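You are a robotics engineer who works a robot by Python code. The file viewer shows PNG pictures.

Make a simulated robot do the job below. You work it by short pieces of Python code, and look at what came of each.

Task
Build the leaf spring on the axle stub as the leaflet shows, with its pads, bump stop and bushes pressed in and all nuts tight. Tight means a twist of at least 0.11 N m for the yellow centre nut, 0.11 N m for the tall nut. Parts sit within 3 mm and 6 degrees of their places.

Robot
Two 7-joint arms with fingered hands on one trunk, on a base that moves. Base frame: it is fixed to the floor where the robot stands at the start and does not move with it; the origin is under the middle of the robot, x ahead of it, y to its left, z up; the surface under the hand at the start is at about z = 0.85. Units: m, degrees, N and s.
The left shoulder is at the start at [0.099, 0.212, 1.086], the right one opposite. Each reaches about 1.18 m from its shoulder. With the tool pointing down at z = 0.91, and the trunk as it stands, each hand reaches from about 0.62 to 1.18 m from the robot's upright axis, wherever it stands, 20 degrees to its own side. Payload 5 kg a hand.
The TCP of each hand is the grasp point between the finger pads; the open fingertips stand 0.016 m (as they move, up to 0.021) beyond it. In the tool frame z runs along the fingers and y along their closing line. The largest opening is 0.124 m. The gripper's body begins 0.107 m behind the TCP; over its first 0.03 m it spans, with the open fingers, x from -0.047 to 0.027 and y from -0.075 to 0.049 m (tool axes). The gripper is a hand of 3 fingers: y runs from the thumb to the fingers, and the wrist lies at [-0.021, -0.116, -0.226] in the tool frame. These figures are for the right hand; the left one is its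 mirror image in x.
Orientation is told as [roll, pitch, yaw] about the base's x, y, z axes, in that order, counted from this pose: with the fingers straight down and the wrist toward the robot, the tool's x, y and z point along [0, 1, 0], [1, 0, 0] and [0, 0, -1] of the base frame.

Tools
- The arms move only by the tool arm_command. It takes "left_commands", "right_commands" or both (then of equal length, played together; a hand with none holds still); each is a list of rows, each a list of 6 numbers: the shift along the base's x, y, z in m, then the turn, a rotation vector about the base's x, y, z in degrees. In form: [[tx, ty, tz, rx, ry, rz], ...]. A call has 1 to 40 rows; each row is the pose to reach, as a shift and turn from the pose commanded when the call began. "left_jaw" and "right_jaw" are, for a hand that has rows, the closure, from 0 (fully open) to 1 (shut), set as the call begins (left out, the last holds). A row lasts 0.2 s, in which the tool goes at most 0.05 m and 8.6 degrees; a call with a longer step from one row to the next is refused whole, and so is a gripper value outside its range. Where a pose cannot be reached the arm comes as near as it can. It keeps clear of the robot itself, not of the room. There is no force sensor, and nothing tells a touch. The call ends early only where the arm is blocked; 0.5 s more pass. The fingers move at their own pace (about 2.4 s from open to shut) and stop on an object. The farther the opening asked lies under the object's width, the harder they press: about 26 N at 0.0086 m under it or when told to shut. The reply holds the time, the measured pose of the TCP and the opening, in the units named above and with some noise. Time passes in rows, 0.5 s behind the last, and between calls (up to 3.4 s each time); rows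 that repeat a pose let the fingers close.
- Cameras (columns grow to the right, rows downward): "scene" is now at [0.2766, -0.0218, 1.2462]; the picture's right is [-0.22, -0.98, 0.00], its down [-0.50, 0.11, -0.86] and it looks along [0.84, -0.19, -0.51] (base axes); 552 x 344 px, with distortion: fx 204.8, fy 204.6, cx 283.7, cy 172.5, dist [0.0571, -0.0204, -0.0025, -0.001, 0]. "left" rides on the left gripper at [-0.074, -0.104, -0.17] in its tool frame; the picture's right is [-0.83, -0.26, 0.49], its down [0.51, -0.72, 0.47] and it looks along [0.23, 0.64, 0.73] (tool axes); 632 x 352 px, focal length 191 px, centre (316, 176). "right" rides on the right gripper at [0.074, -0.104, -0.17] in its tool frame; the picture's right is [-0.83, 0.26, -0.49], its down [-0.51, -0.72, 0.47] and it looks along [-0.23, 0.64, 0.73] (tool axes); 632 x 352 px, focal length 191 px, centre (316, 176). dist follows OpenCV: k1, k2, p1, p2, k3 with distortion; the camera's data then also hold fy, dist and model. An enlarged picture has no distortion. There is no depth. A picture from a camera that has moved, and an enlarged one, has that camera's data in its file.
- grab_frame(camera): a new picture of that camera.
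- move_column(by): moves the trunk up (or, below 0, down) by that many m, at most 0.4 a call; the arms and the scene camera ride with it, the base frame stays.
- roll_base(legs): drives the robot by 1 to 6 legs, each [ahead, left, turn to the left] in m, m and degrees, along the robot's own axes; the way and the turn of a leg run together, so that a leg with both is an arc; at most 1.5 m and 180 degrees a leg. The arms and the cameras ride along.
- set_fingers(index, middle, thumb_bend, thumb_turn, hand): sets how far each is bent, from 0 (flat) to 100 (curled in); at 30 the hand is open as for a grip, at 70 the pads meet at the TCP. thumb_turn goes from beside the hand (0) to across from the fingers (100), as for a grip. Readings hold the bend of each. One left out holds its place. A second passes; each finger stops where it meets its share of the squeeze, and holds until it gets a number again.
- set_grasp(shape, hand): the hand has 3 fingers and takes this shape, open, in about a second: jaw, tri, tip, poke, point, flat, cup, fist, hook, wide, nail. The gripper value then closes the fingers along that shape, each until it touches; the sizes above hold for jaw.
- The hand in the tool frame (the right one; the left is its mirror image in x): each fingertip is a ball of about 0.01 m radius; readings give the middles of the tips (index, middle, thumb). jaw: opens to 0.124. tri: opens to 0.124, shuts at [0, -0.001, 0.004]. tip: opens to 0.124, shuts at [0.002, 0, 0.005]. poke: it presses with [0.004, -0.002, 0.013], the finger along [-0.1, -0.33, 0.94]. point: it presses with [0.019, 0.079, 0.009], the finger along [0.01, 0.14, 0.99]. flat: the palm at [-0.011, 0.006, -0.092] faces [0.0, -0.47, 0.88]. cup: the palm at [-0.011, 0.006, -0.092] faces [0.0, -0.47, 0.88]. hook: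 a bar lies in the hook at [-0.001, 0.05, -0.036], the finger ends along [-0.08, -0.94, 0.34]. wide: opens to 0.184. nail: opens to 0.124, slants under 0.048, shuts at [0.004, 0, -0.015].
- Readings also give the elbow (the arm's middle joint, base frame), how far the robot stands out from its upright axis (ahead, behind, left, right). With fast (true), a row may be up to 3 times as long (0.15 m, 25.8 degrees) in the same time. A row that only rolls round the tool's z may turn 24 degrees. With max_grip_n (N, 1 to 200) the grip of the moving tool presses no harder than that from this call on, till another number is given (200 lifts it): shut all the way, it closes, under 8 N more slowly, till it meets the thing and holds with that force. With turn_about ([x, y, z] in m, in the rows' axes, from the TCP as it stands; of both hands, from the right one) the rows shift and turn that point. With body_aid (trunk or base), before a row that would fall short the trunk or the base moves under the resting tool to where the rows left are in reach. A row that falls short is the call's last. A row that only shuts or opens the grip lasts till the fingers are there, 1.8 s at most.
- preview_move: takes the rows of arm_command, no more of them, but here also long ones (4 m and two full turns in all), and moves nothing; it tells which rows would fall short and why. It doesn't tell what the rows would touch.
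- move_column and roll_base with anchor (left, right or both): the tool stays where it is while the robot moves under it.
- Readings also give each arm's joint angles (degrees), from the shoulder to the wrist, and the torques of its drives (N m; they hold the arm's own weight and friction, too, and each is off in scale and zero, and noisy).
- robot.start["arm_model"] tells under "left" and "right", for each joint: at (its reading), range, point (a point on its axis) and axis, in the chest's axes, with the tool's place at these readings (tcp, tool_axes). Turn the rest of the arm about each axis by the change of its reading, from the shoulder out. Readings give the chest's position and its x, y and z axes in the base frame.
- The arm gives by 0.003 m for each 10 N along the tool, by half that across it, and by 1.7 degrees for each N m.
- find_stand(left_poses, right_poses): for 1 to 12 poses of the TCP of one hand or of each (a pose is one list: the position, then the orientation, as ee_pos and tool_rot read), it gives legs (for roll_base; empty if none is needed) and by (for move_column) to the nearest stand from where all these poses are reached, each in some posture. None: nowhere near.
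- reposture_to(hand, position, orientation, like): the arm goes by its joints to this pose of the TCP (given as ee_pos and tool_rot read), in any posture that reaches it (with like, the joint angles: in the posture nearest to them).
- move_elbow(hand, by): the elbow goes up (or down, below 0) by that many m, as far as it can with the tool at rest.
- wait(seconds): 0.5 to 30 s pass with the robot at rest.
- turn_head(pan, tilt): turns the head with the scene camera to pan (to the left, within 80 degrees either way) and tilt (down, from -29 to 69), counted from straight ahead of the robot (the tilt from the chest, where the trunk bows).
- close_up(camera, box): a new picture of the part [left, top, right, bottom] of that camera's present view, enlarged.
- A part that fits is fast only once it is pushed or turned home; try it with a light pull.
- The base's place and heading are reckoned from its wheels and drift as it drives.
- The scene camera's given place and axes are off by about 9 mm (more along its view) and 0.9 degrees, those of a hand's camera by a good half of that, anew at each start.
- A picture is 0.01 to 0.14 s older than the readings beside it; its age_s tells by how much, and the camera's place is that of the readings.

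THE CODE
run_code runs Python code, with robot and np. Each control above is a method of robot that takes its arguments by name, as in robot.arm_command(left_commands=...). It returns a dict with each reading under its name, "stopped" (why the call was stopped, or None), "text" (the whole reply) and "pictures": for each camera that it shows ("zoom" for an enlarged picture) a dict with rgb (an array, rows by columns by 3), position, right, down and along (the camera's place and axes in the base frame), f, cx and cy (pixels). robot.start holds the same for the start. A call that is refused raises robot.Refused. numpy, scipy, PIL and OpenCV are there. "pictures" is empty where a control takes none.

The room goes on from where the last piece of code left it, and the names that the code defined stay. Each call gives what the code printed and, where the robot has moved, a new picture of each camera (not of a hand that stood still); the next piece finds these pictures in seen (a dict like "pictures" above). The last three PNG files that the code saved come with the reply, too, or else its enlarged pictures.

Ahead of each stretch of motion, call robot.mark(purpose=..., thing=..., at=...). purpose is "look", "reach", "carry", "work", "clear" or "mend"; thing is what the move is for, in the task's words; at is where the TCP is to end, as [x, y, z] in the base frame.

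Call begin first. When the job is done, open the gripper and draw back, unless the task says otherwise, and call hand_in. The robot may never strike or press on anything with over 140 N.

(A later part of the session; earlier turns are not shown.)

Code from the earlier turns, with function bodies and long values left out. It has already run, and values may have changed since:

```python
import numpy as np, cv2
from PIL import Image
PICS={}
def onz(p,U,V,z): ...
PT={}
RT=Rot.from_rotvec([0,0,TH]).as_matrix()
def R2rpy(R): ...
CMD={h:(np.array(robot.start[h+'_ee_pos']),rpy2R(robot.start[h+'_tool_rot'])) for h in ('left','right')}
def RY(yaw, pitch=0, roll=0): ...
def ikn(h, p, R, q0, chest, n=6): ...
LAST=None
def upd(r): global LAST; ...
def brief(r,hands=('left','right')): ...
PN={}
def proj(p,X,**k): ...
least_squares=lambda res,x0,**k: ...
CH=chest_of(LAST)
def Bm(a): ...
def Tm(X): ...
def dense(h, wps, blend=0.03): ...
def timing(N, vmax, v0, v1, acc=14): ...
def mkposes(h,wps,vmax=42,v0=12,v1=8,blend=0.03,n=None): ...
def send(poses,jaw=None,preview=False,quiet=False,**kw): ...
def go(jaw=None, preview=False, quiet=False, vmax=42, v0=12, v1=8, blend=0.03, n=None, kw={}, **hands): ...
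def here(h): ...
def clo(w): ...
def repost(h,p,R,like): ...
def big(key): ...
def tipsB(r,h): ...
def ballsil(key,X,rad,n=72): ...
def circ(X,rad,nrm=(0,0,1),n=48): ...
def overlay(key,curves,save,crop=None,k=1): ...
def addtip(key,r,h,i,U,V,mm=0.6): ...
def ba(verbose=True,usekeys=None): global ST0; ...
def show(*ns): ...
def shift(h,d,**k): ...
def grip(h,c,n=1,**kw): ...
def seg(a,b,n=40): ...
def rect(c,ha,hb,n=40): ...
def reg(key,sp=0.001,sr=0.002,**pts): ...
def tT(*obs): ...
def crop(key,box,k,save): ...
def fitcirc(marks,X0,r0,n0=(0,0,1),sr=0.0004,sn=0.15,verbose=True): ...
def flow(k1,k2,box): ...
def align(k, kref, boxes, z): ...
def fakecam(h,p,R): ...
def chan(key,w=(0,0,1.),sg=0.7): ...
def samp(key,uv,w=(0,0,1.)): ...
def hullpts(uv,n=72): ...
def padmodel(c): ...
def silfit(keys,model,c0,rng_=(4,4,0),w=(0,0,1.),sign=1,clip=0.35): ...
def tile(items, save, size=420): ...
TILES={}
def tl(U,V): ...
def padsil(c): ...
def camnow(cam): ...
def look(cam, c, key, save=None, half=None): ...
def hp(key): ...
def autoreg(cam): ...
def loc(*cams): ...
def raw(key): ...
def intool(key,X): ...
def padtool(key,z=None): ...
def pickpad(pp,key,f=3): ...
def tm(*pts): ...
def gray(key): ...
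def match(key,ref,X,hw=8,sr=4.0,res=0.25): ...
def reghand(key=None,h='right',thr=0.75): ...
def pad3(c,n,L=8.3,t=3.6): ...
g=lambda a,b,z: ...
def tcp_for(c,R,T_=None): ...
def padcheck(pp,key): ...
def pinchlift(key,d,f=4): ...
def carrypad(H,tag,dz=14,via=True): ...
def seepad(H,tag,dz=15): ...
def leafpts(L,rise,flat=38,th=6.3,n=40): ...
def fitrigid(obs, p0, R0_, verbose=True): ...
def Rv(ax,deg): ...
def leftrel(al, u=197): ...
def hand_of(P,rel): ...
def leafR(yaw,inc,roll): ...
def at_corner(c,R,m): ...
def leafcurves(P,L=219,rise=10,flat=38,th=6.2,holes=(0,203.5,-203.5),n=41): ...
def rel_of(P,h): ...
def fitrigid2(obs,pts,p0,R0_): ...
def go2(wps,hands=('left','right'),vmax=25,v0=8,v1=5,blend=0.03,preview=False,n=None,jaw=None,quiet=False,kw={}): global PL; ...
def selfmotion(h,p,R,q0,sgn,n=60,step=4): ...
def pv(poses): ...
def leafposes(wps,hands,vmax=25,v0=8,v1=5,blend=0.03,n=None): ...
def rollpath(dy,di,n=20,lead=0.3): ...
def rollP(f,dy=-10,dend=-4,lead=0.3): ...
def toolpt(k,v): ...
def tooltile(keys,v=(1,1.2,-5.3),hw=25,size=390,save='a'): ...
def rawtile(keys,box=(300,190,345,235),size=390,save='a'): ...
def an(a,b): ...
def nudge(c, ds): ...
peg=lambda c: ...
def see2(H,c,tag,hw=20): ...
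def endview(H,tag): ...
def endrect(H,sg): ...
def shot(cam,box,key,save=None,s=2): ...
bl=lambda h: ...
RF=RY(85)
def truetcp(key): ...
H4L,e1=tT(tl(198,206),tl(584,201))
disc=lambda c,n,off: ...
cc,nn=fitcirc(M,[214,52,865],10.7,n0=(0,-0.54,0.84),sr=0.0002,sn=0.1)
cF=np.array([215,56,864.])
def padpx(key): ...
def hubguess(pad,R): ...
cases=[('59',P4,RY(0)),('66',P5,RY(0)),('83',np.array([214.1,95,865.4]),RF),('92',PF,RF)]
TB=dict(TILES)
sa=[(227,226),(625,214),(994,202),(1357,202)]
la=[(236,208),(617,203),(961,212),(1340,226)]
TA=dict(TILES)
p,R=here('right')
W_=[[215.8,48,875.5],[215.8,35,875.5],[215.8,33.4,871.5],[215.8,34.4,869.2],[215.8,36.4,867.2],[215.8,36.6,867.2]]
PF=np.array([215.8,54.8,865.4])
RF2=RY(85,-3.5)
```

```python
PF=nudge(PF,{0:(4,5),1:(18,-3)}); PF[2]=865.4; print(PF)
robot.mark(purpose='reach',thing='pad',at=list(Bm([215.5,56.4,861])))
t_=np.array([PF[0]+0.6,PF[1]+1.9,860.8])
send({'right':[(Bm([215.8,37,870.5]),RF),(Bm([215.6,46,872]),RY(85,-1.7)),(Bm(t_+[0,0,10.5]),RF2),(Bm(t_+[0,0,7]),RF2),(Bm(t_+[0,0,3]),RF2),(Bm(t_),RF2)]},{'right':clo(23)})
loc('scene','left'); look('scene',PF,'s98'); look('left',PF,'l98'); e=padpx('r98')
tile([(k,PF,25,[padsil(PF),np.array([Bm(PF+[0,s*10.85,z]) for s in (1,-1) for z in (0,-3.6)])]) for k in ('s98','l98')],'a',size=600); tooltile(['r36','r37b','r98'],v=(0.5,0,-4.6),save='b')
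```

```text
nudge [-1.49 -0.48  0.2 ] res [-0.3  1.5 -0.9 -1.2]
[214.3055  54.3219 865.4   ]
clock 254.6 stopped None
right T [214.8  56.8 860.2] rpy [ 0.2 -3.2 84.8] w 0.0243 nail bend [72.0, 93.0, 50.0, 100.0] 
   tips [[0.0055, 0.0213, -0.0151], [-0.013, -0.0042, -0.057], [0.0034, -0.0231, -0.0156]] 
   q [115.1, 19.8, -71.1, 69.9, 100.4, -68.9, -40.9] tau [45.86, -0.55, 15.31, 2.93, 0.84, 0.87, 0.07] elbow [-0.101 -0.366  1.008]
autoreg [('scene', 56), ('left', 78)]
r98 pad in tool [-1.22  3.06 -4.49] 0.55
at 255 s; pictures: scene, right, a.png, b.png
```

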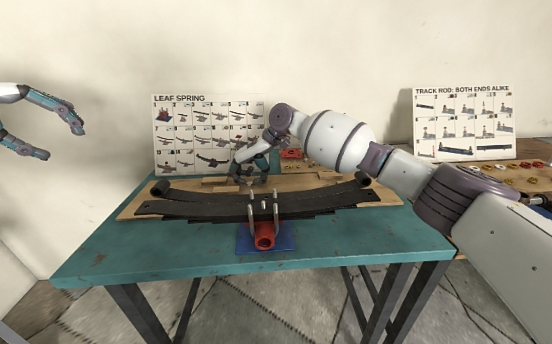

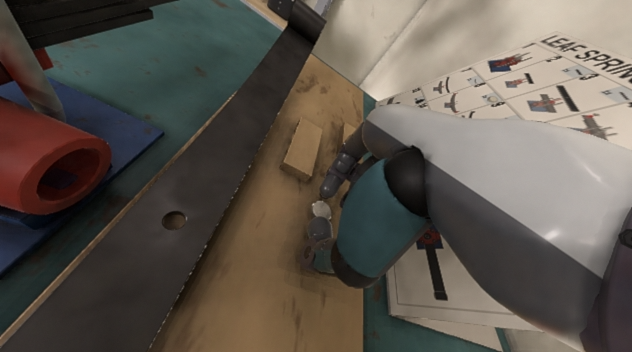

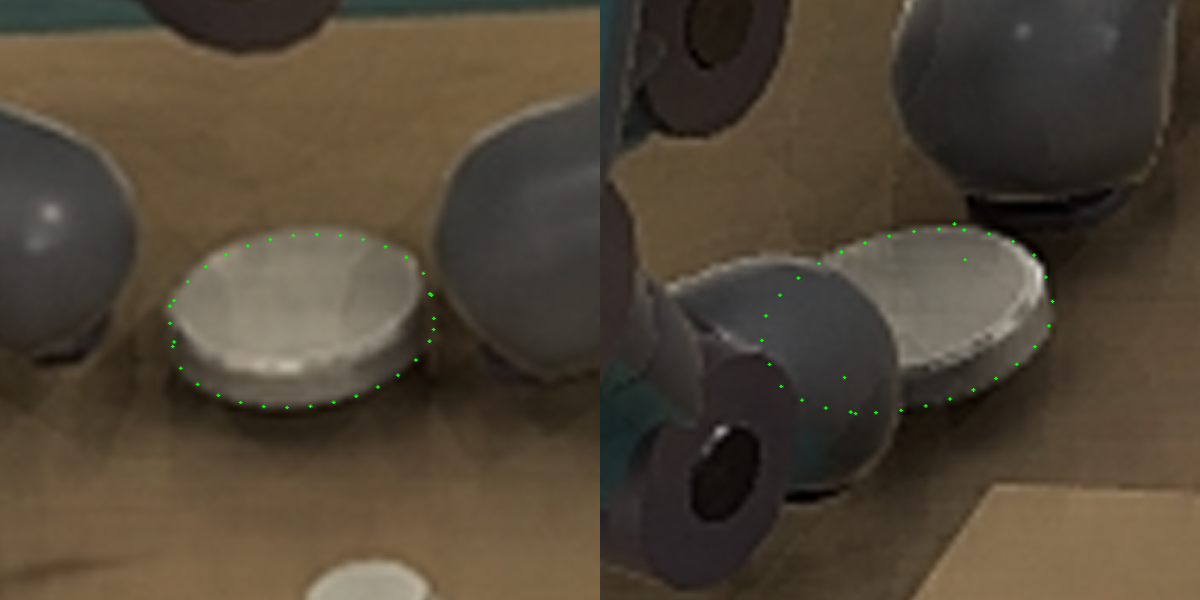

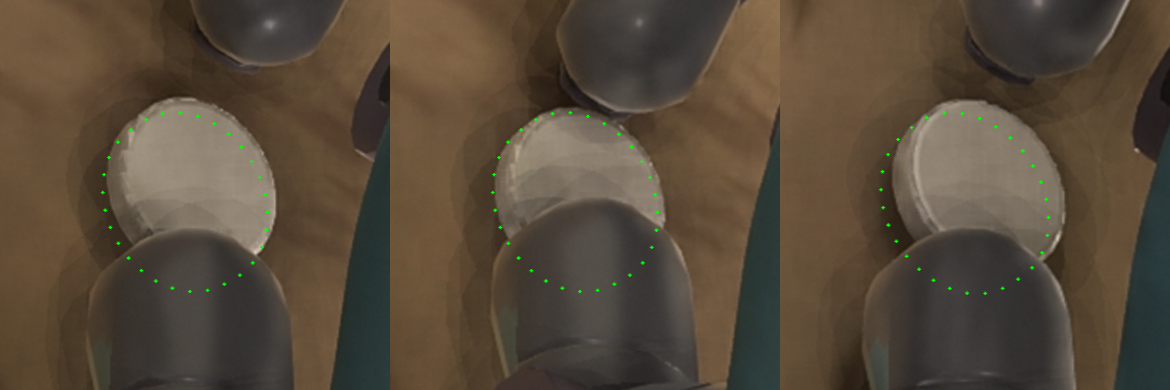

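```python
grip('right',1.0,n=6,quiet=True,max_grip_n=4); e=padpx('r99'); print(LAST['right_gripper_width'])
if LAST['right_gripper_width']>0.0105:
    robot.mark(purpose='carry',thing='pad',at=list(Bm(H4L)))
    shift('right',[0,0,12],vmax=5,v0=3,v1=5,quiet=True); e=padpx('r100'); print(LAST['right_gripper_width'])
loc('scene'); p,R=here('right'); look('scene',p,'s100'); shot('right',[285,170,365,250],'r100')
tile([('s100',p+[0,0,4],25,[])],'a',size=500); tooltile(['r37b','r99','r100'],v=(0.5,0,-4.6),save='b')
```

```text
r99 pad in tool [-0.99  1.19 -4.6 ] 0.47
0.0141
r100 pad in tool [-0.16  0.86 -4.6 ] 0.46
0.014
autoreg [('scene', 54)]
at 257 s; pictures: scene, right, a.png, b.png
```

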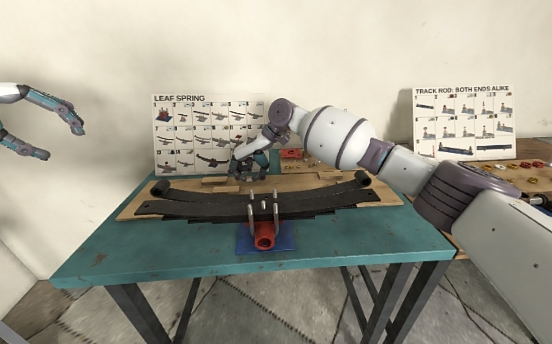

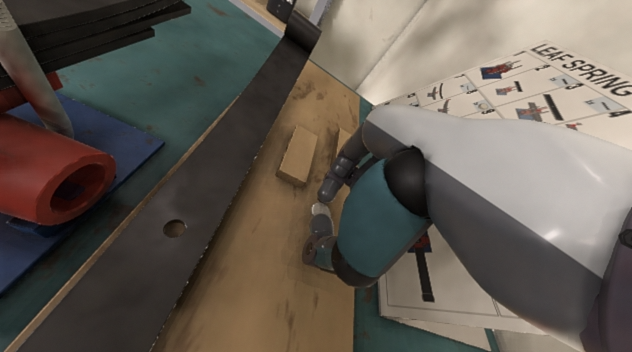

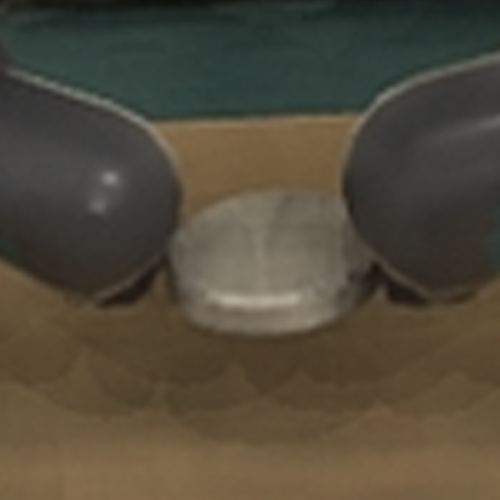

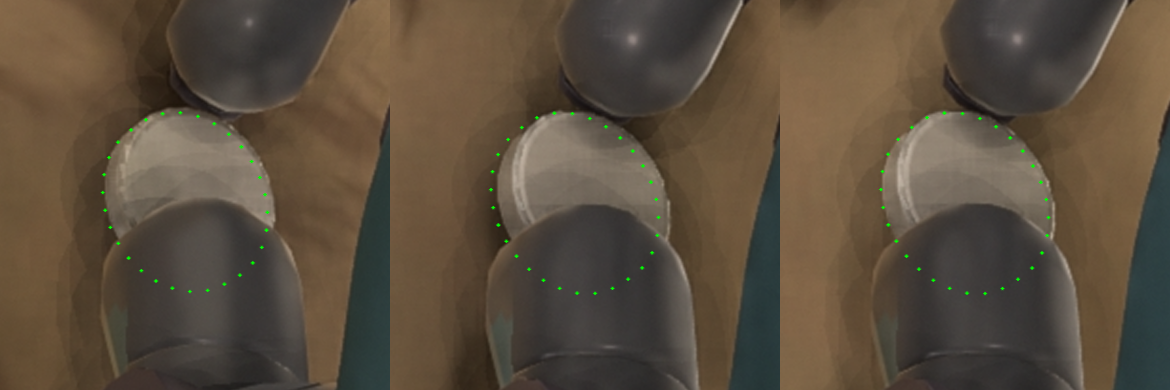

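```python
RP=RY(0,-3.5); p,R=here('right'); t=H4L+[0,0,13.5]-[-0.8,1.0,5.2]
w=[(p+[-8,0,70],R),([120,130,1005],RY(45,-3.5)),([5,245,1000],RP),(t,RP)]
print(pv({'right':mkposes('right',[(Bm(a),b) for a,b in w])}))
r=go(right=w,vmax=36,v0=10,v1=4,blend=0.025)
c=H4L+[0,0,13.5]; see2(H4L,c,'101')
```

```text
every row is in reach
clock 261.5 stopped None
right T [  1.6 252.8 964.2] rpy [-0.1 -3.5  0.2] w 0.0138 nail bend [73.0, 98.0, 50.0, 100.0] 
   tips [[0.005, 0.0156, -0.0141], [-0.012, -0.0036, -0.0659], [0.0031, -0.0197, -0.0155]] 
   q [135.5, 1.1, -86.9, 101.9, 59.6, -97.7, 97.0] tau [35.73, 2.67, 17.17, -3.62, -1.24, -0.11, 0.16] elbow [-0.083 -0.211  1.167]
autoreg [('scene', 36), ('left', 89)]
at 261 s; pictures: scene, right, a.png
```

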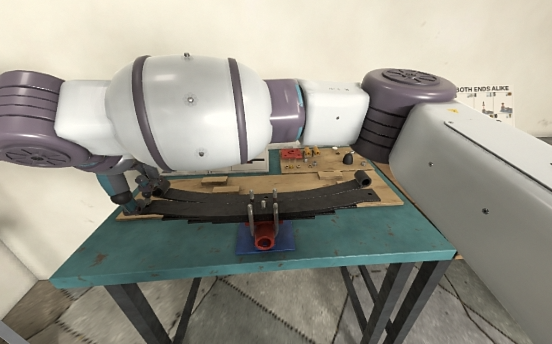

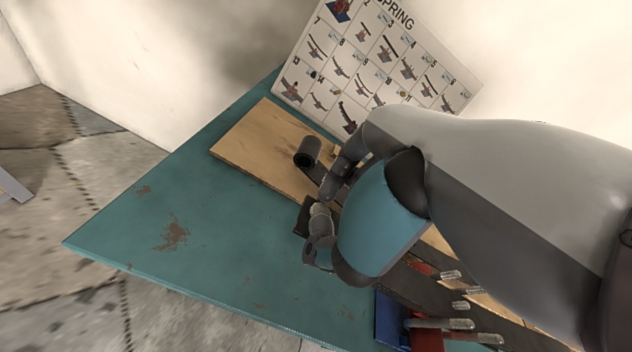

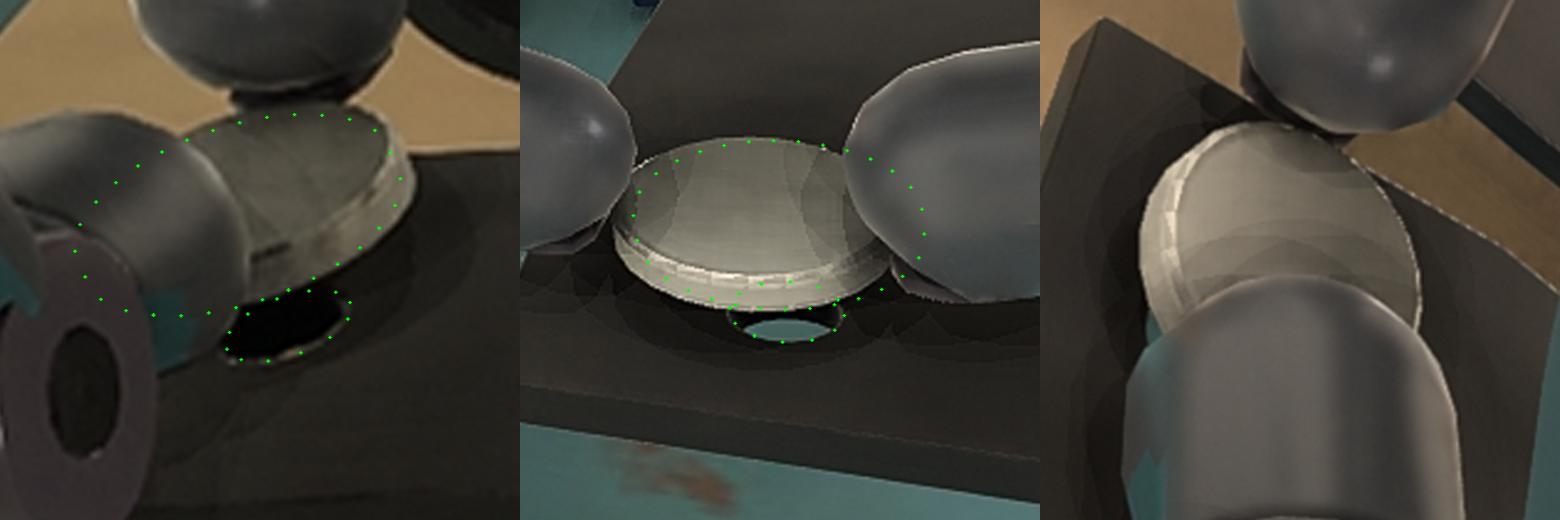

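```python
c2=nudge(c,{0:(15,-7),1:(-20,0)}); d=H4L+[0,0,9.6]-c2; print(d.round(2))
shift('right',d,n=2,quiet=True); c=H4L+[0,0,9.6]; see2(H4L,c,'102')
```

```text
nudge [ 1.59 -0.23 -0.52] res [ 0.2 -0.5  0.4  0.5]
[-1.59  0.23 -3.38]
autoreg [('scene', 36), ('left', 89)]
at 262 s; pictures: scene, right, a.png
```

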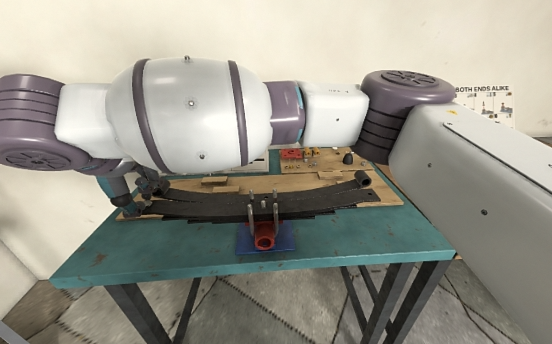

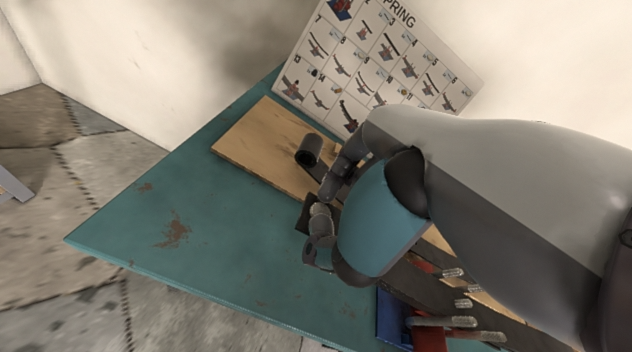

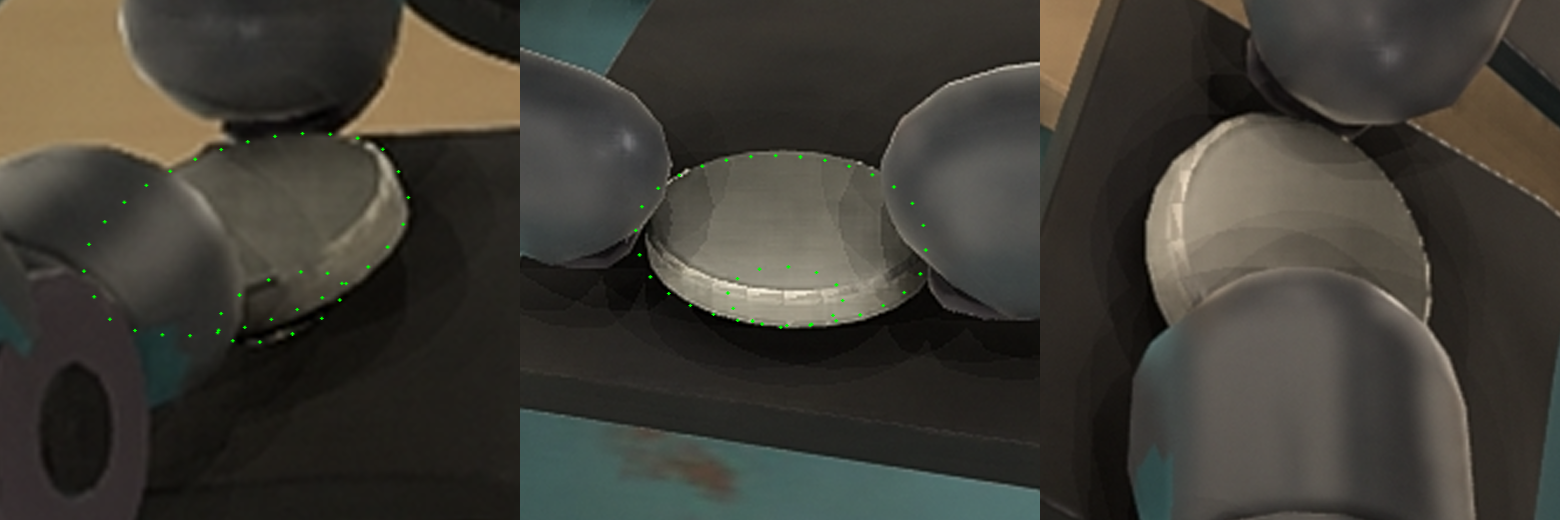

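```python
p,R=here('right'); robot.mark(purpose='work',thing='pad, press it into the fourth leaf',at=list(Bm(p+[0,0,-10])))
shift('right',[0.4,0,-6.0],n=3,quiet=True); brief(LAST,['right']); c=H4L+[0,0,4]; see2(H4L,c,'103')
tile([('l102',H4L,30,[endrect(H4L,1),padsil(H4L+[0,0,4])]),('l103',H4L,30,[endrect(H4L,1),padsil(H4L+[0,0,4])])],'b',size=520)
```

```text
clock 263.1 stopped None
right T [ -0.1 253.6 956.8] rpy [-0.1 -3.5  0.2] w 0.0138 nail bend [73.0, 98.0, 50.0, 100.0] 
   tips [[0.005, 0.0156, -0.0141], [-0.012, -0.0036, -0.0659], [0.0019, -0.0197, -0.0162]] 
   q [134.9, 1.1, -87.2, 102.3, 59.0, -97.7, 97.4] tau [36.34, 2.58, 16.01, -3.69, -1.15, -0.01, -0.04] elbow [-0.083 -0.207  1.161]
autoreg [('scene', 33), ('left', 86)]
at 263 s; pictures: scene, right, a.png, b.png
```

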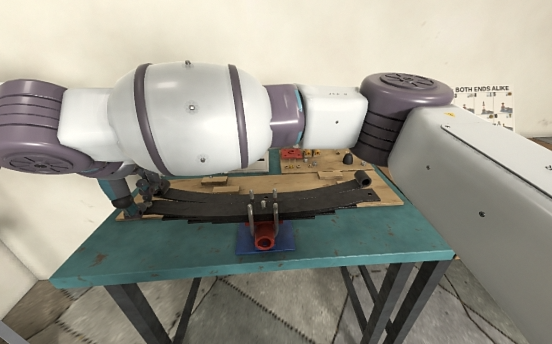

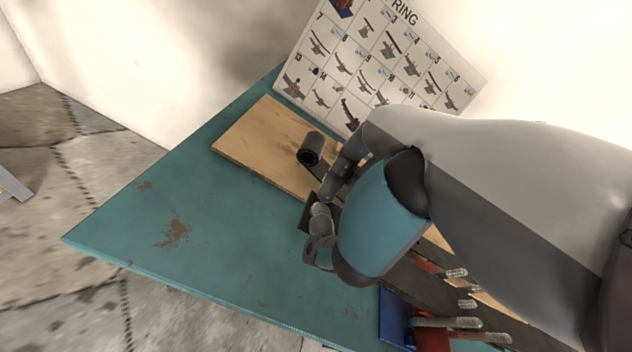

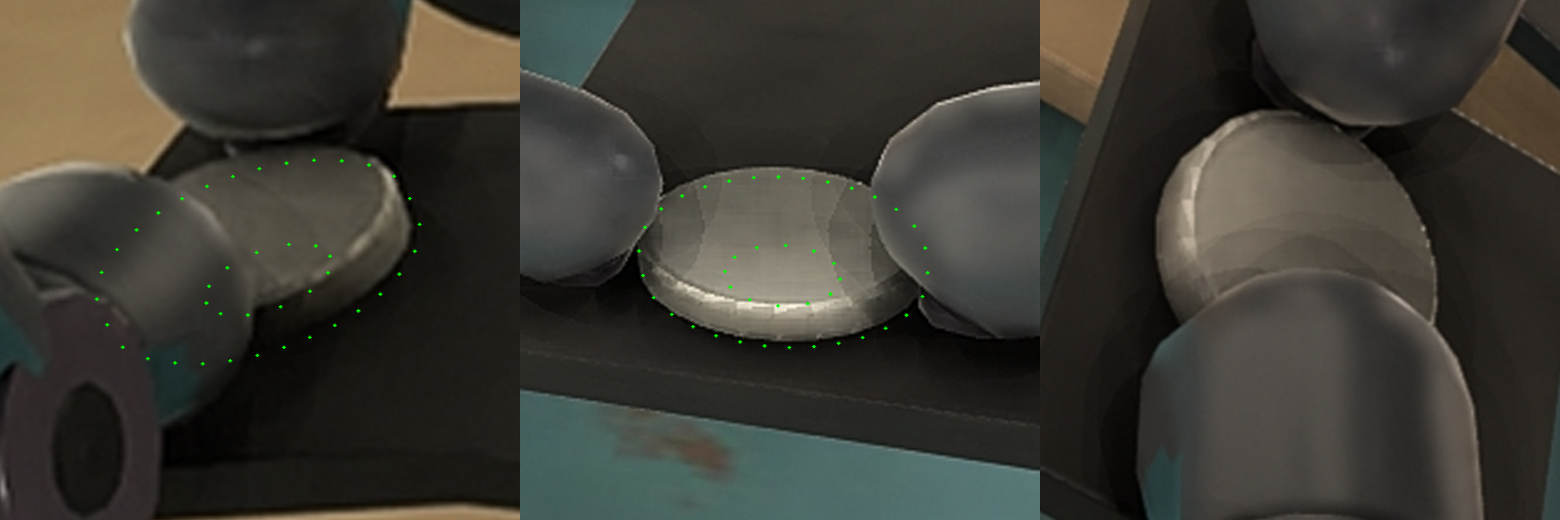

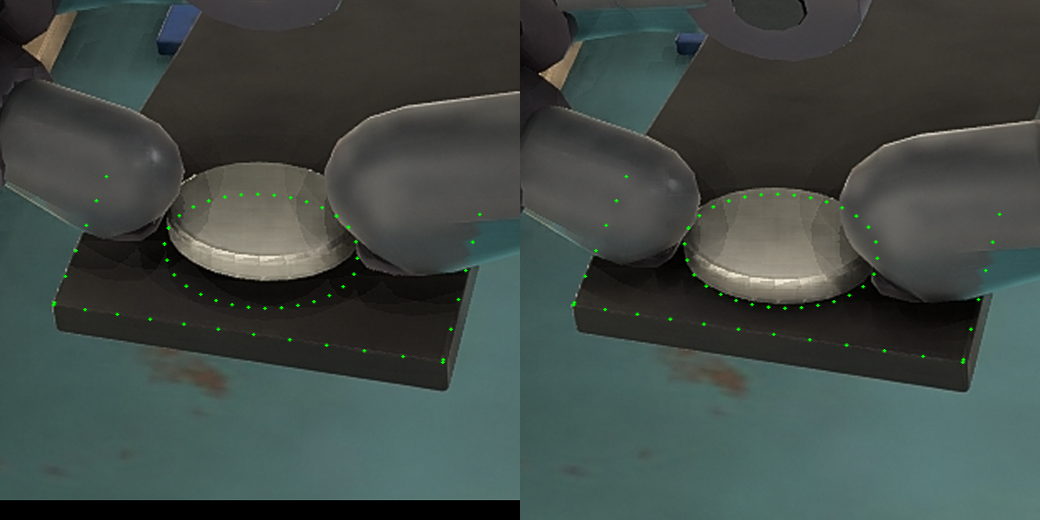

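```python
shift('right',[0,0,-5.5],n=3,quiet=True); brief(LAST,['right']); endview(H4L,'104b')
shift('right',[0,0,8.0],n=4,quiet=True); brief(LAST,['right']); endview(H4L,'104c')
tile([(k,H4L,30,[endrect(H4L,1),padsil(H4L+[0,0,4])]) for k in ('l103','l104b','l104c')],'a',size=520)
```

```text
clock 264.0 stopped None
right T [  0.3 252.4 951.5] rpy [-0.1 -3.5  0.3] w 0.0139 nail bend [73.0, 98.0, 50.0, 100.0] 
   tips [[0.005, 0.0156, -0.0141], [-0.012, -0.0036, -0.0659], [0.0023, -0.0199, -0.0171]] 
   q [134.5, 1.0, -87.5, 102.3, 58.7, -97.5, 97.5] tau [33.83, 2.66, 14.7, -2.5, -0.81, -0.43, -0.02] elbow [-0.082 -0.209  1.158]
autoreg [('left', 88)]
clock 265.2 stopped None
right T [  0.7 251.9 956.3] rpy [-0.1 -3.6  0.2] w 0.0133 nail bend [73.0, 98.0, 50.0, 100.0] 
   tips [[0.005, 0.0156, -0.0141], [-0.012, -0.0036, -0.0659], [0.0026, -0.0199, -0.0164]] 
   q [134.7, 1.2, -87.1, 102.3, 58.9, -97.7, 97.2] tau [38.53, 1.07, 17.21, -3.11, -1.23, -0.47, 0.14] elbow [-0.084 -0.209  1.16 ]
autoreg [('left', 87)]
at 265 s; pictures: scene, a.png
```

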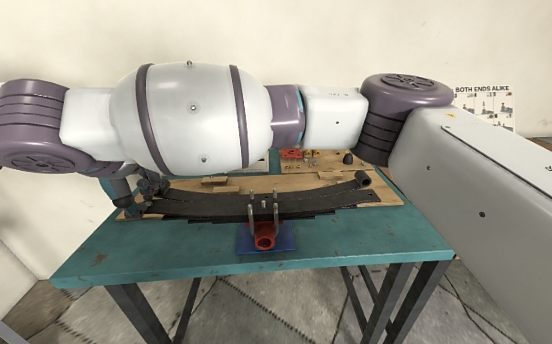

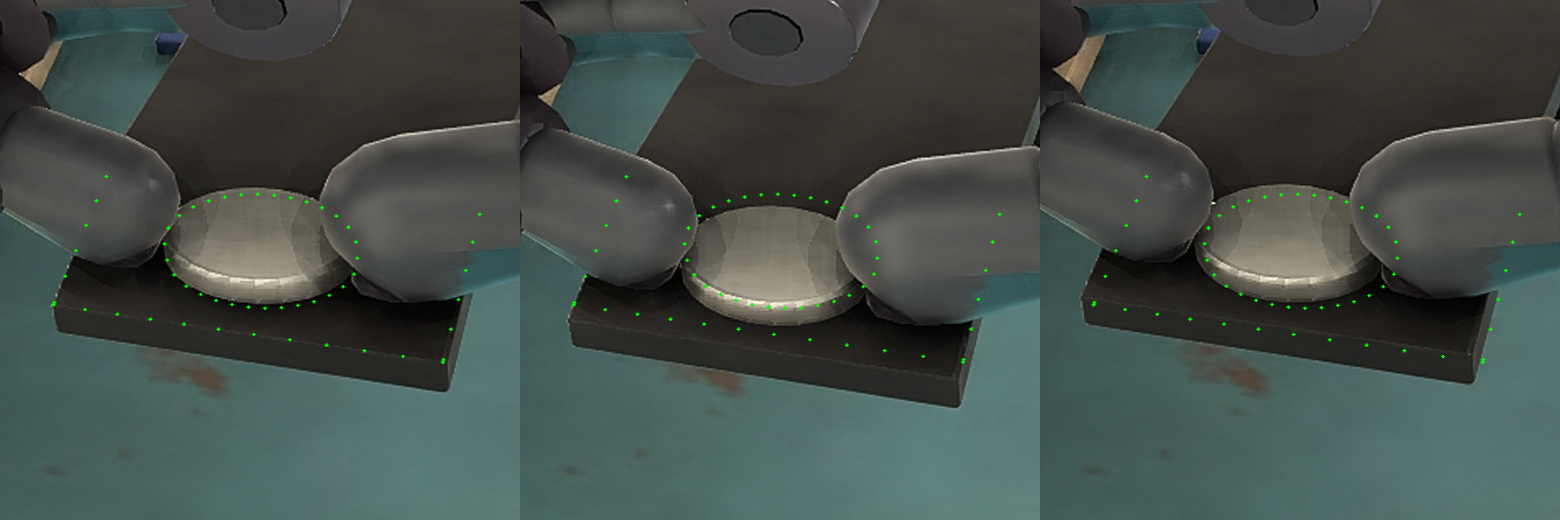

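```python
shot('right',[0,0,316,176],'r105','a')
print('table back edge',Tm(onz('T2',1162,362,0.849)).round(1),Tm(onz('T2',1040,0,0.849)).round(1))
```

```text
table back edge [ 529.9 -437.8  849. ] [ 530.7 -325.   849. ]
at 265 s; pictures: a.png
```

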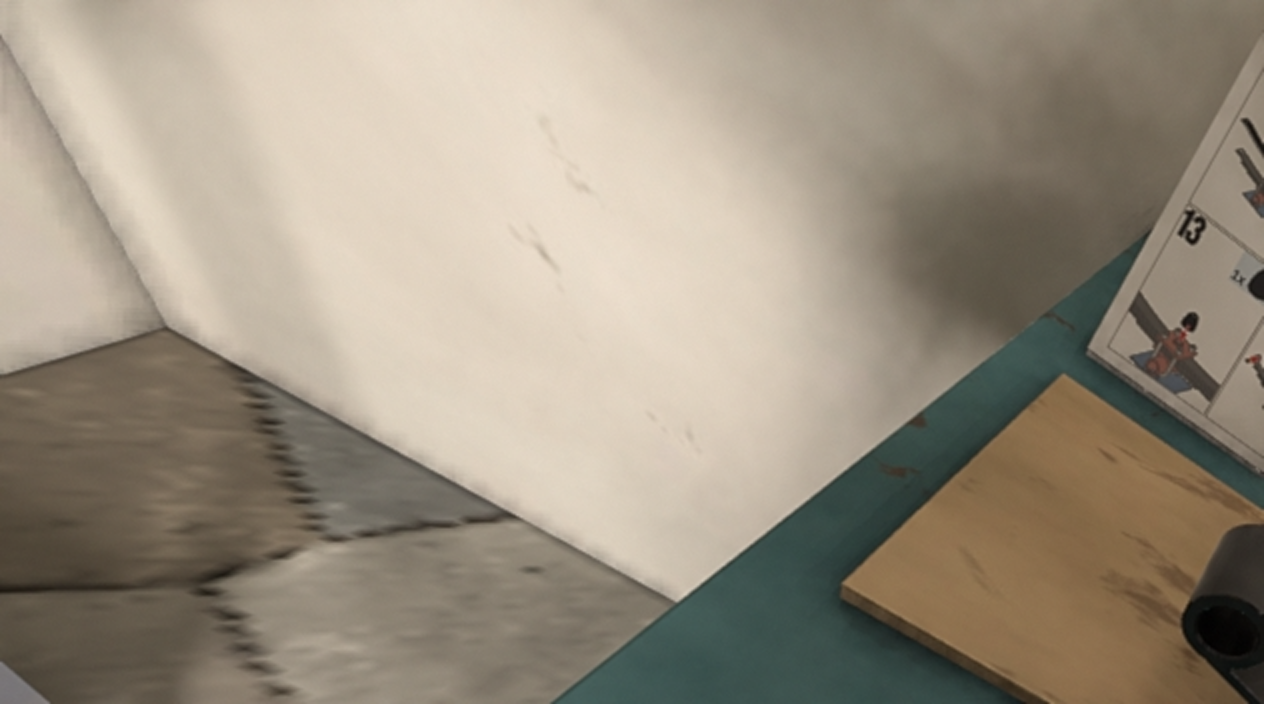

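```python
print(Tm(onz('r105',166,328,0.0)).round(),Tm(onz('r105',420,464,0.0)).round(),Tm(onz('r105',676,601,0.0)).round())
ys=np.array([Bm(PF+[0,y,z]) for y in (40,50,60,70) for z in range(0,110,5)])
tile([('s98',PF+[0,30,40],65,[ys])],'a',size=700)
```

```text
[ 534. 1465.    0.] [ 536. 1176.    0.] [537. 839.   0.]
at 265 s; pictures: a.png
```

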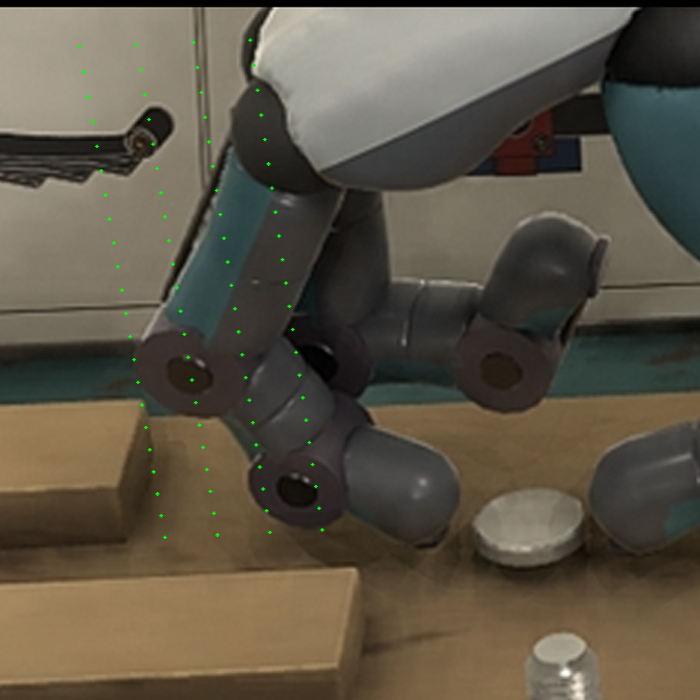

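```python
P6=Tm(PT['P6']); print({k:v for k,v in LAST.items() if 'out' in k or 'stand' in k or 'base' in k or 'column' in k})
qs=np.array([123.4,26.4,-79.9,46.3,69.2,-59.7,21.6])
for y,ro in [(0,0),(25,0),(35,0),(42,0),(35,-6),(42,-6),(42,-10),(50,-10),(-60,0),(-60,8)]:
    R=RY(y,-3.5,ro); tg=tcp_for(P6,R); q,e=ikn('right',Bm(tg),R,qs,CH)
    ext=max(((R@v)@RT)[0] for v in ([-3,68,-42],[19,68,-42],[-28,46,-45],[-37,42,-100],[31,45,-100],[-30,50,-90]))
    print(y,ro,q.round(),round(e,4),'a max',round(tg[0]+ext,1))
```

```text
{"right joints allow a turn about the tool's z of": [100.0, -240.0], 'stands out': [0.804, 0.297, 0.784, 0.281]}
0 0 [119.  18. -60.  29.  57. -56.   7.] 0.0 a max 541.7
25 0 [124.  12. -70.   7.  95. -57. -39.] 0.022 a max 537.4
35 0 [121.  17. -59.  17.  86. -62. -44.] 0.0391 a max 532.4
42 0 [120.  17. -54.  17.  85. -67. -52.] 0.0525 a max 530.4
35 -6 [122.  17. -65.  17.  88. -58. -45.] 0.0216 a max 530.2
42 -6 [121.  18. -63.  20.  90. -61. -51.] 0.0327 a max 525.3
42 -10 [125.  10. -61.   2.  90. -59. -63.] 0.0219 a max 523.6
50 -10 [125.  11. -55.   2.  88. -63. -71.] 0.0361 a max 520.9
-60 0 [124.   8. -84.  19.  44. -77.  75.] 0.0248 a max 525.1
-60 8 [125.   7. -86.  14.  49. -69.  77.] 0.0001 a max 520.5
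at 265 s; pictures: none, as the robot has not moved
```

```python
for y,ro in [(40,0),(40,-5),(33,0),(-60,0),(-55,0)]:
    R=RY(y,-3.5,ro); tg=tcp_for(P6,R)
    print(y,ro,pv({'right':[(Bm([0,250,1020]),RP),(Bm([300,-250,1000]),R),(Bm(tg+[0,0,30]),R),(Bm(tg),R)]}))
    print('   ',robot.find_stand(right_poses=[[float(x) for x in list(Bm(tg))+list(R2rpy(R))]])['text'][:300])
print(robot.start['text'][:1500])
```

```text
40 0 right hand would fall short: row 3, 4 (row 3: the arm is stretched; short by 0.049 m and 0.0 degrees; no clear posture reaches the last pose from here; it does with the base 0.1 m ahead and 0.0 to the left and the trunk moved by -0.15; with body_aid the robot looks for a place from which the rows are in reach)
    legs: [[0.225, -0.075, 0.0]]
by: 0.0
40 -5 right hand would fall short: row 3, 4 (row 3: the arm is stretched; short by 0.032 m and 0.0 degrees; the last pose is in reach with the trunk moved by -0.15 m; with body_aid the robot looks for a place from which the rows are in reach)
    legs: [[0.225, 0.0, 0.0]]
by: 0.0
33 0 right hand would fall short: row 3, 4 (row 3: the arm is stretched; short by 0.034 m and 0.0 degrees; the last pose is in reach with the trunk moved by -0.15 m; with body_aid the robot looks for a place from which the rows are in reach)
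    legs: [[0.225, 0.0, 0.0]]
by: 0.0
-60 0 right hand would fall short: row 3, 4 (row 3: the arm is stretched; short by 0.03 m and 0.0 degrees; the last pose is in reach with the trunk moved by -0.15 m; with body_aid the robot looks for a place from which the rows are in reach)
    legs: [[0.225, 0.0, 0.0]]
by: 0.0
-55 0 right hand would fall short: row 3, 4 (row 3: the arm is stretched; short by 0.019 m and 0.0 degrees; the last pose is in reach with the trunk moved by -0.1 m; with body_aid the robot looks for a place from which the rows are in reach)
    legs: [[0.225, 0.0, 0.0]]
by: 0.0
clock: 0.0
left_ee_pos: [0.7656, 0.0259, 1.1503]
left_tool_rot: [-0.1, 0.0, 0.0]
left_gripper_width: 0.1235
left_shape: jaw
left_bend: [30.0, 30.0, 30.0, 97.0]
left_fingertips: [[-0.0088, 0.0717, 0.0042], [0.0171, 0.0726, 0.0057], [-0.0004, -0.0718, 0.0024]]
left_joint angles: [123.7, 22.7, -48.9, 100.6, 55.2, -115.2, 56.4]
left_joint torques: [41.82, -0.08, 12.34, 0.31, -0.78, 0.88, 0.11]
left_elbow: [0.5511, 0.3734, 1.0903]
right_ee_pos: [0.613, -0.5619, 1.1489]
right_tool_rot: [0.1, -0.1, 0.0]
right_gripper_width: 0.1236
right_shape: jaw
right_bend: [30.0, 30.0, 30.0, 97.0]
right_fingertips: [[0.0091, 0.0708, 0.0046], [-0.0161, 0.0717, 0.0051], [0.0002, -0.0716, 0.0021]]
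right_joint angles: [41.0, 96.3, 26.7, 105.1, 93.7, -83.2, 18.0]
right_joint torques: [14.55, 36.66, 15.08, -3.89, -0.17, 1.15, 0.13]
right_elbow: [0.1264, -0.6863, 1.1557]
trunk travel left (down, up): [-0.275, 0.288]
robot x, y, heading: [0.0021, -0.0008, 0.2]
stands out: [0.861, 0.297, 0.462, 0.763]
chest position: [0.0824, 0.0004, 1.0976]
chest axes: [[0.8074, 0.0, -0.59], [0.0, 1.0, 0.0], [0.59, 0.0, 0.8074]]
head pan, tilt: [-12.5, 30.8]
at 265 s; pictures: scene
```

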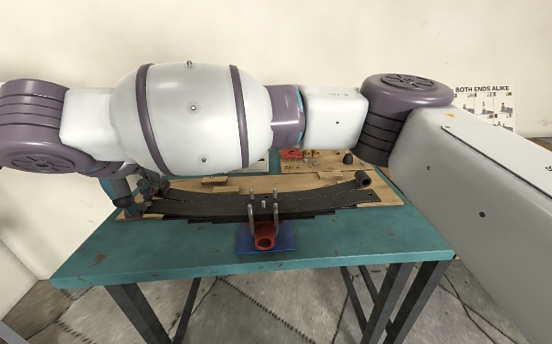

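```python
loc('scene','left')
shot('scene',[330,0,500,75],'sW'); shot('left',[270,0,470,110],'lW')
def rectify(key,a,bs,zs):
    Bq,Zq=np.meshgrid(bs,zs); X=np.array([Bm([a,0,0])])+ (Bq.ravel()[:,None]/1000)*RT[:,1]+(Zq.ravel()[:,None]/1000)*RT[:,2]
    uv=proj(key,X)/PICS[key]['s']; g=PICS[key]['rgb'].astype(np.float32).mean(2)
    im=cv2.remap(g,(uv[:,0]-.5).reshape(Bq.shape).astype(np.float32),(uv[:,1]-.5).reshape(Bq.shape).astype(np.float32),cv2.INTER_LINEAR,borderValue=0)
    return im
bs=np.arange(-200,-1100,-2.); zs=np.arange(1500,1000,-2.)
A_=rectify('sW',540,bs,zs); B_=rectify('lW',540,bs,zs)
hpf=lambda im: np.clip(128+12*(cv2.GaussianBlur(im,(0,0),1.5)-cv2.GaussianBlur(im,(0,0),10)),0,255)*(im>0)
Image.fromarray(cv2.resize(np.vstack([hpf(A_),hpf(B_)]).astype(np.uint8),None,fx=2,fy=2)).convert('RGB').save('a.png')
```

```text
autoreg [('scene', 30), ('left', 85)]
at 265 s; pictures: a.png
```

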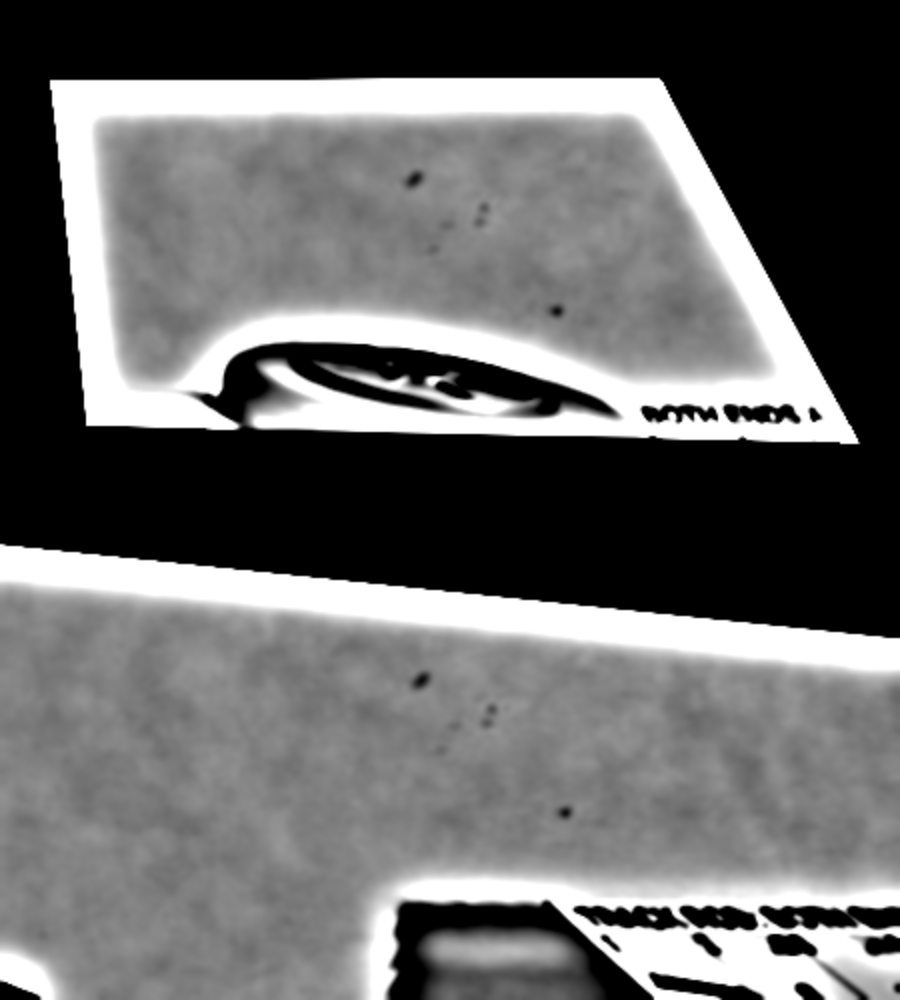

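```python
robot.mark(purpose='clear',thing='pad',at=list(Bm([0,254,1000])))
shift('right',[-0.8,0,-2.0],n=1,quiet=True)
grip('right',clo(26),n=2,quiet=True,max_grip_n=200)
p,R=here('right'); R6=RY(45,-3.5,0); tg=tcp_for(P6,R6)
robot.mark(purpose='reach',thing='pad',at=list(Bm(tg)))
r=go(right=[(p+[0,0,45],R),([110,60,1030],RY(15,-3.5)),([300,-290,985],R6)],vmax=44,v0=8,v1=20,blend=0.03,jaw={'right':clo(23)})
r=upd(robot.roll_base(legs=[[0.08,0,0]],anchor='left')); print(r['text'][:200]); print(r['robot x, y, heading'],r['chest position']); brief(r)
```

```text
clock 271.5 stopped None
right T [ 299.9 -289.9  986.1] rpy [ 0.2 -3.4 45.1] w 0.0239 nail bend [72.0, 93.0, 50.0, 100.0] 
   tips [[0.0036, 0.0222, -0.0143], [-0.0122, -0.0049, -0.0569], [0.0032, -0.0217, -0.0155]] 
   q [125.1, 42.3, -71.8, 67.3, 97.5, -68.2, -22.7] tau [43.88, 0.95, 15.16, 2.21, 0.66, 1.12, 0.05] elbow [-0.185 -0.532  1.091]
clock: 273.8
left_ee_pos: [0.9114, 0.3724, 1.0817]
left_tool_rot: [-10.0, -25.3, -62.7]
left_gripper_width: 0.0561
left_shape: jaw
left_bend: [52.0, 52.0, 51.0, 100.0]
left_fingertips: [[-0.009, 0.037
[0.1251, 0.2084, -23.3] [0.2022, 0.1765, 1.0965]
clock 273.8 stopped None
left T [  85.   437.2 1081.7] rpy [-10.  -25.3 -39.9] w 0.0561 jaw bend [52.0, 52.0, 51.0, 100.0] 
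   tips [[-0.009, 0.0371, 0.0054], [0.0151, 0.0375, 0.0044], [0.0002, -0.039, 0.0036]] 
   q [-15.2, 88.5, 70.0, 103.3, 131.8, -57.0, -31.2] tau [17.13, 21.27, 14.89, -0.9, 1.06, 1.34, 0.16] elbow [-0.441  0.672  1.087]
right T [ 376.4 -290.4  986.8] rpy [ 0.1 -3.4 45. ] w 0.0239 nail bend [72.0, 93.0, 50.0, 100.0] 
   tips [[0.0036, 0.0222, -0.0143], [-0.0122, -0.0049, -0.0569], [0.0032, -0.0217, -0.0155]] 
   q [125.1, 42.4, -71.8, 67.4, 97.4, -68.1, -22.6] tau [43.89, -0.25, 15.4, 2.7, 0.53, 1.16, 0.11] elbow [-0.106 -0.532  1.088]
at 274 s; pictures: scene, right, left
```

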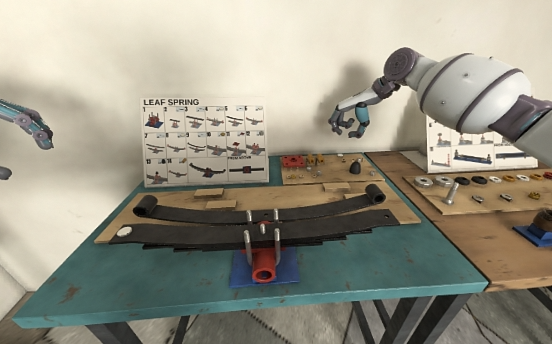

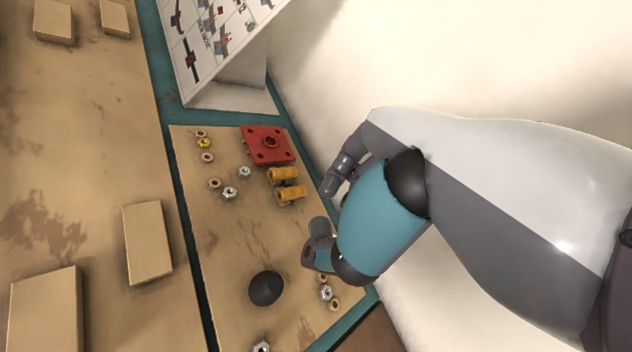

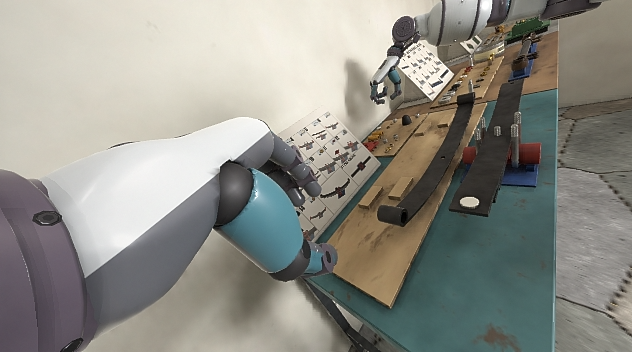

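```python
print(list(PICS['sW']['read'].keys()))
print(CH)
def chest(r): return (np.array(r['chest position']),np.array(r['chest axes']).T)
CH0=CH; CH=chest(LAST)
pl,Rl=here('left'); pr,Rr=here('right')
d=(CH[0]-CH0[0])@RT*1000; print('chest moved',d.round(1))
CMD['right']=(Bm(pr+[77.0,-0.3,0]),Rr); CMD['left']=(Bm([86.5,438,1081]),Rl)
loc('left'); print(PN[[p for p in PN if p.startswith('left')][-1]]*1000)
look('scene',[0,0,950],'s106a','a'); look('scene',[400,-200,870],'s106b','b',half=36); look('scene',[150,150,880],'s106c','c',half=50)
for k in ('UFL','UFR','UBL','UBR','CB'): print(k,proj('s106a',PT[k]).round())
for k in ('HFL','HFR','HBL','HBR','Y','N1','N2','R3','R4'): print(k,proj('s106b',PT[k]).round())
for k in ('BK4','BK4f','L5c'): print(k,proj('s106c',PT[k]).round())
```

```text
['stopped', '3.38 times; it has an f, cx and cy of its own']
(array([0.1321, 0.2064, 1.0984]), array([[ 0.7407,  0.3981,  0.5412],
       [-0.3215,  0.9173, -0.2348],
       [-0.5899, -0.0001,  0.8074]]))
chest moved [76.2 -0.4 -1.9]
autoreg [('left', 86)]
[ 5.5501 -2.5891 -5.3774 -2.0804  3.2526 -6.1608]
UFL [359. 417.]
UFR [720. 393.]
UBL [384. 176.]
UBR [704. 157.]
CB [549. 340.]
HFL [276. 346.]
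HFR [412. 341.]
HBL [265. 286.]
HBR [393. 280.]
Y [339. 460.]
N1 [486. 382.]
N2 [582. 418.]
R3 [535. 453.]
R4 [813. 310.]
BK4 [724. 292.]
BK4f [714. 340.]
L5c [924. 396.]
at 274 s; pictures: a.png, b.png, c.png
```

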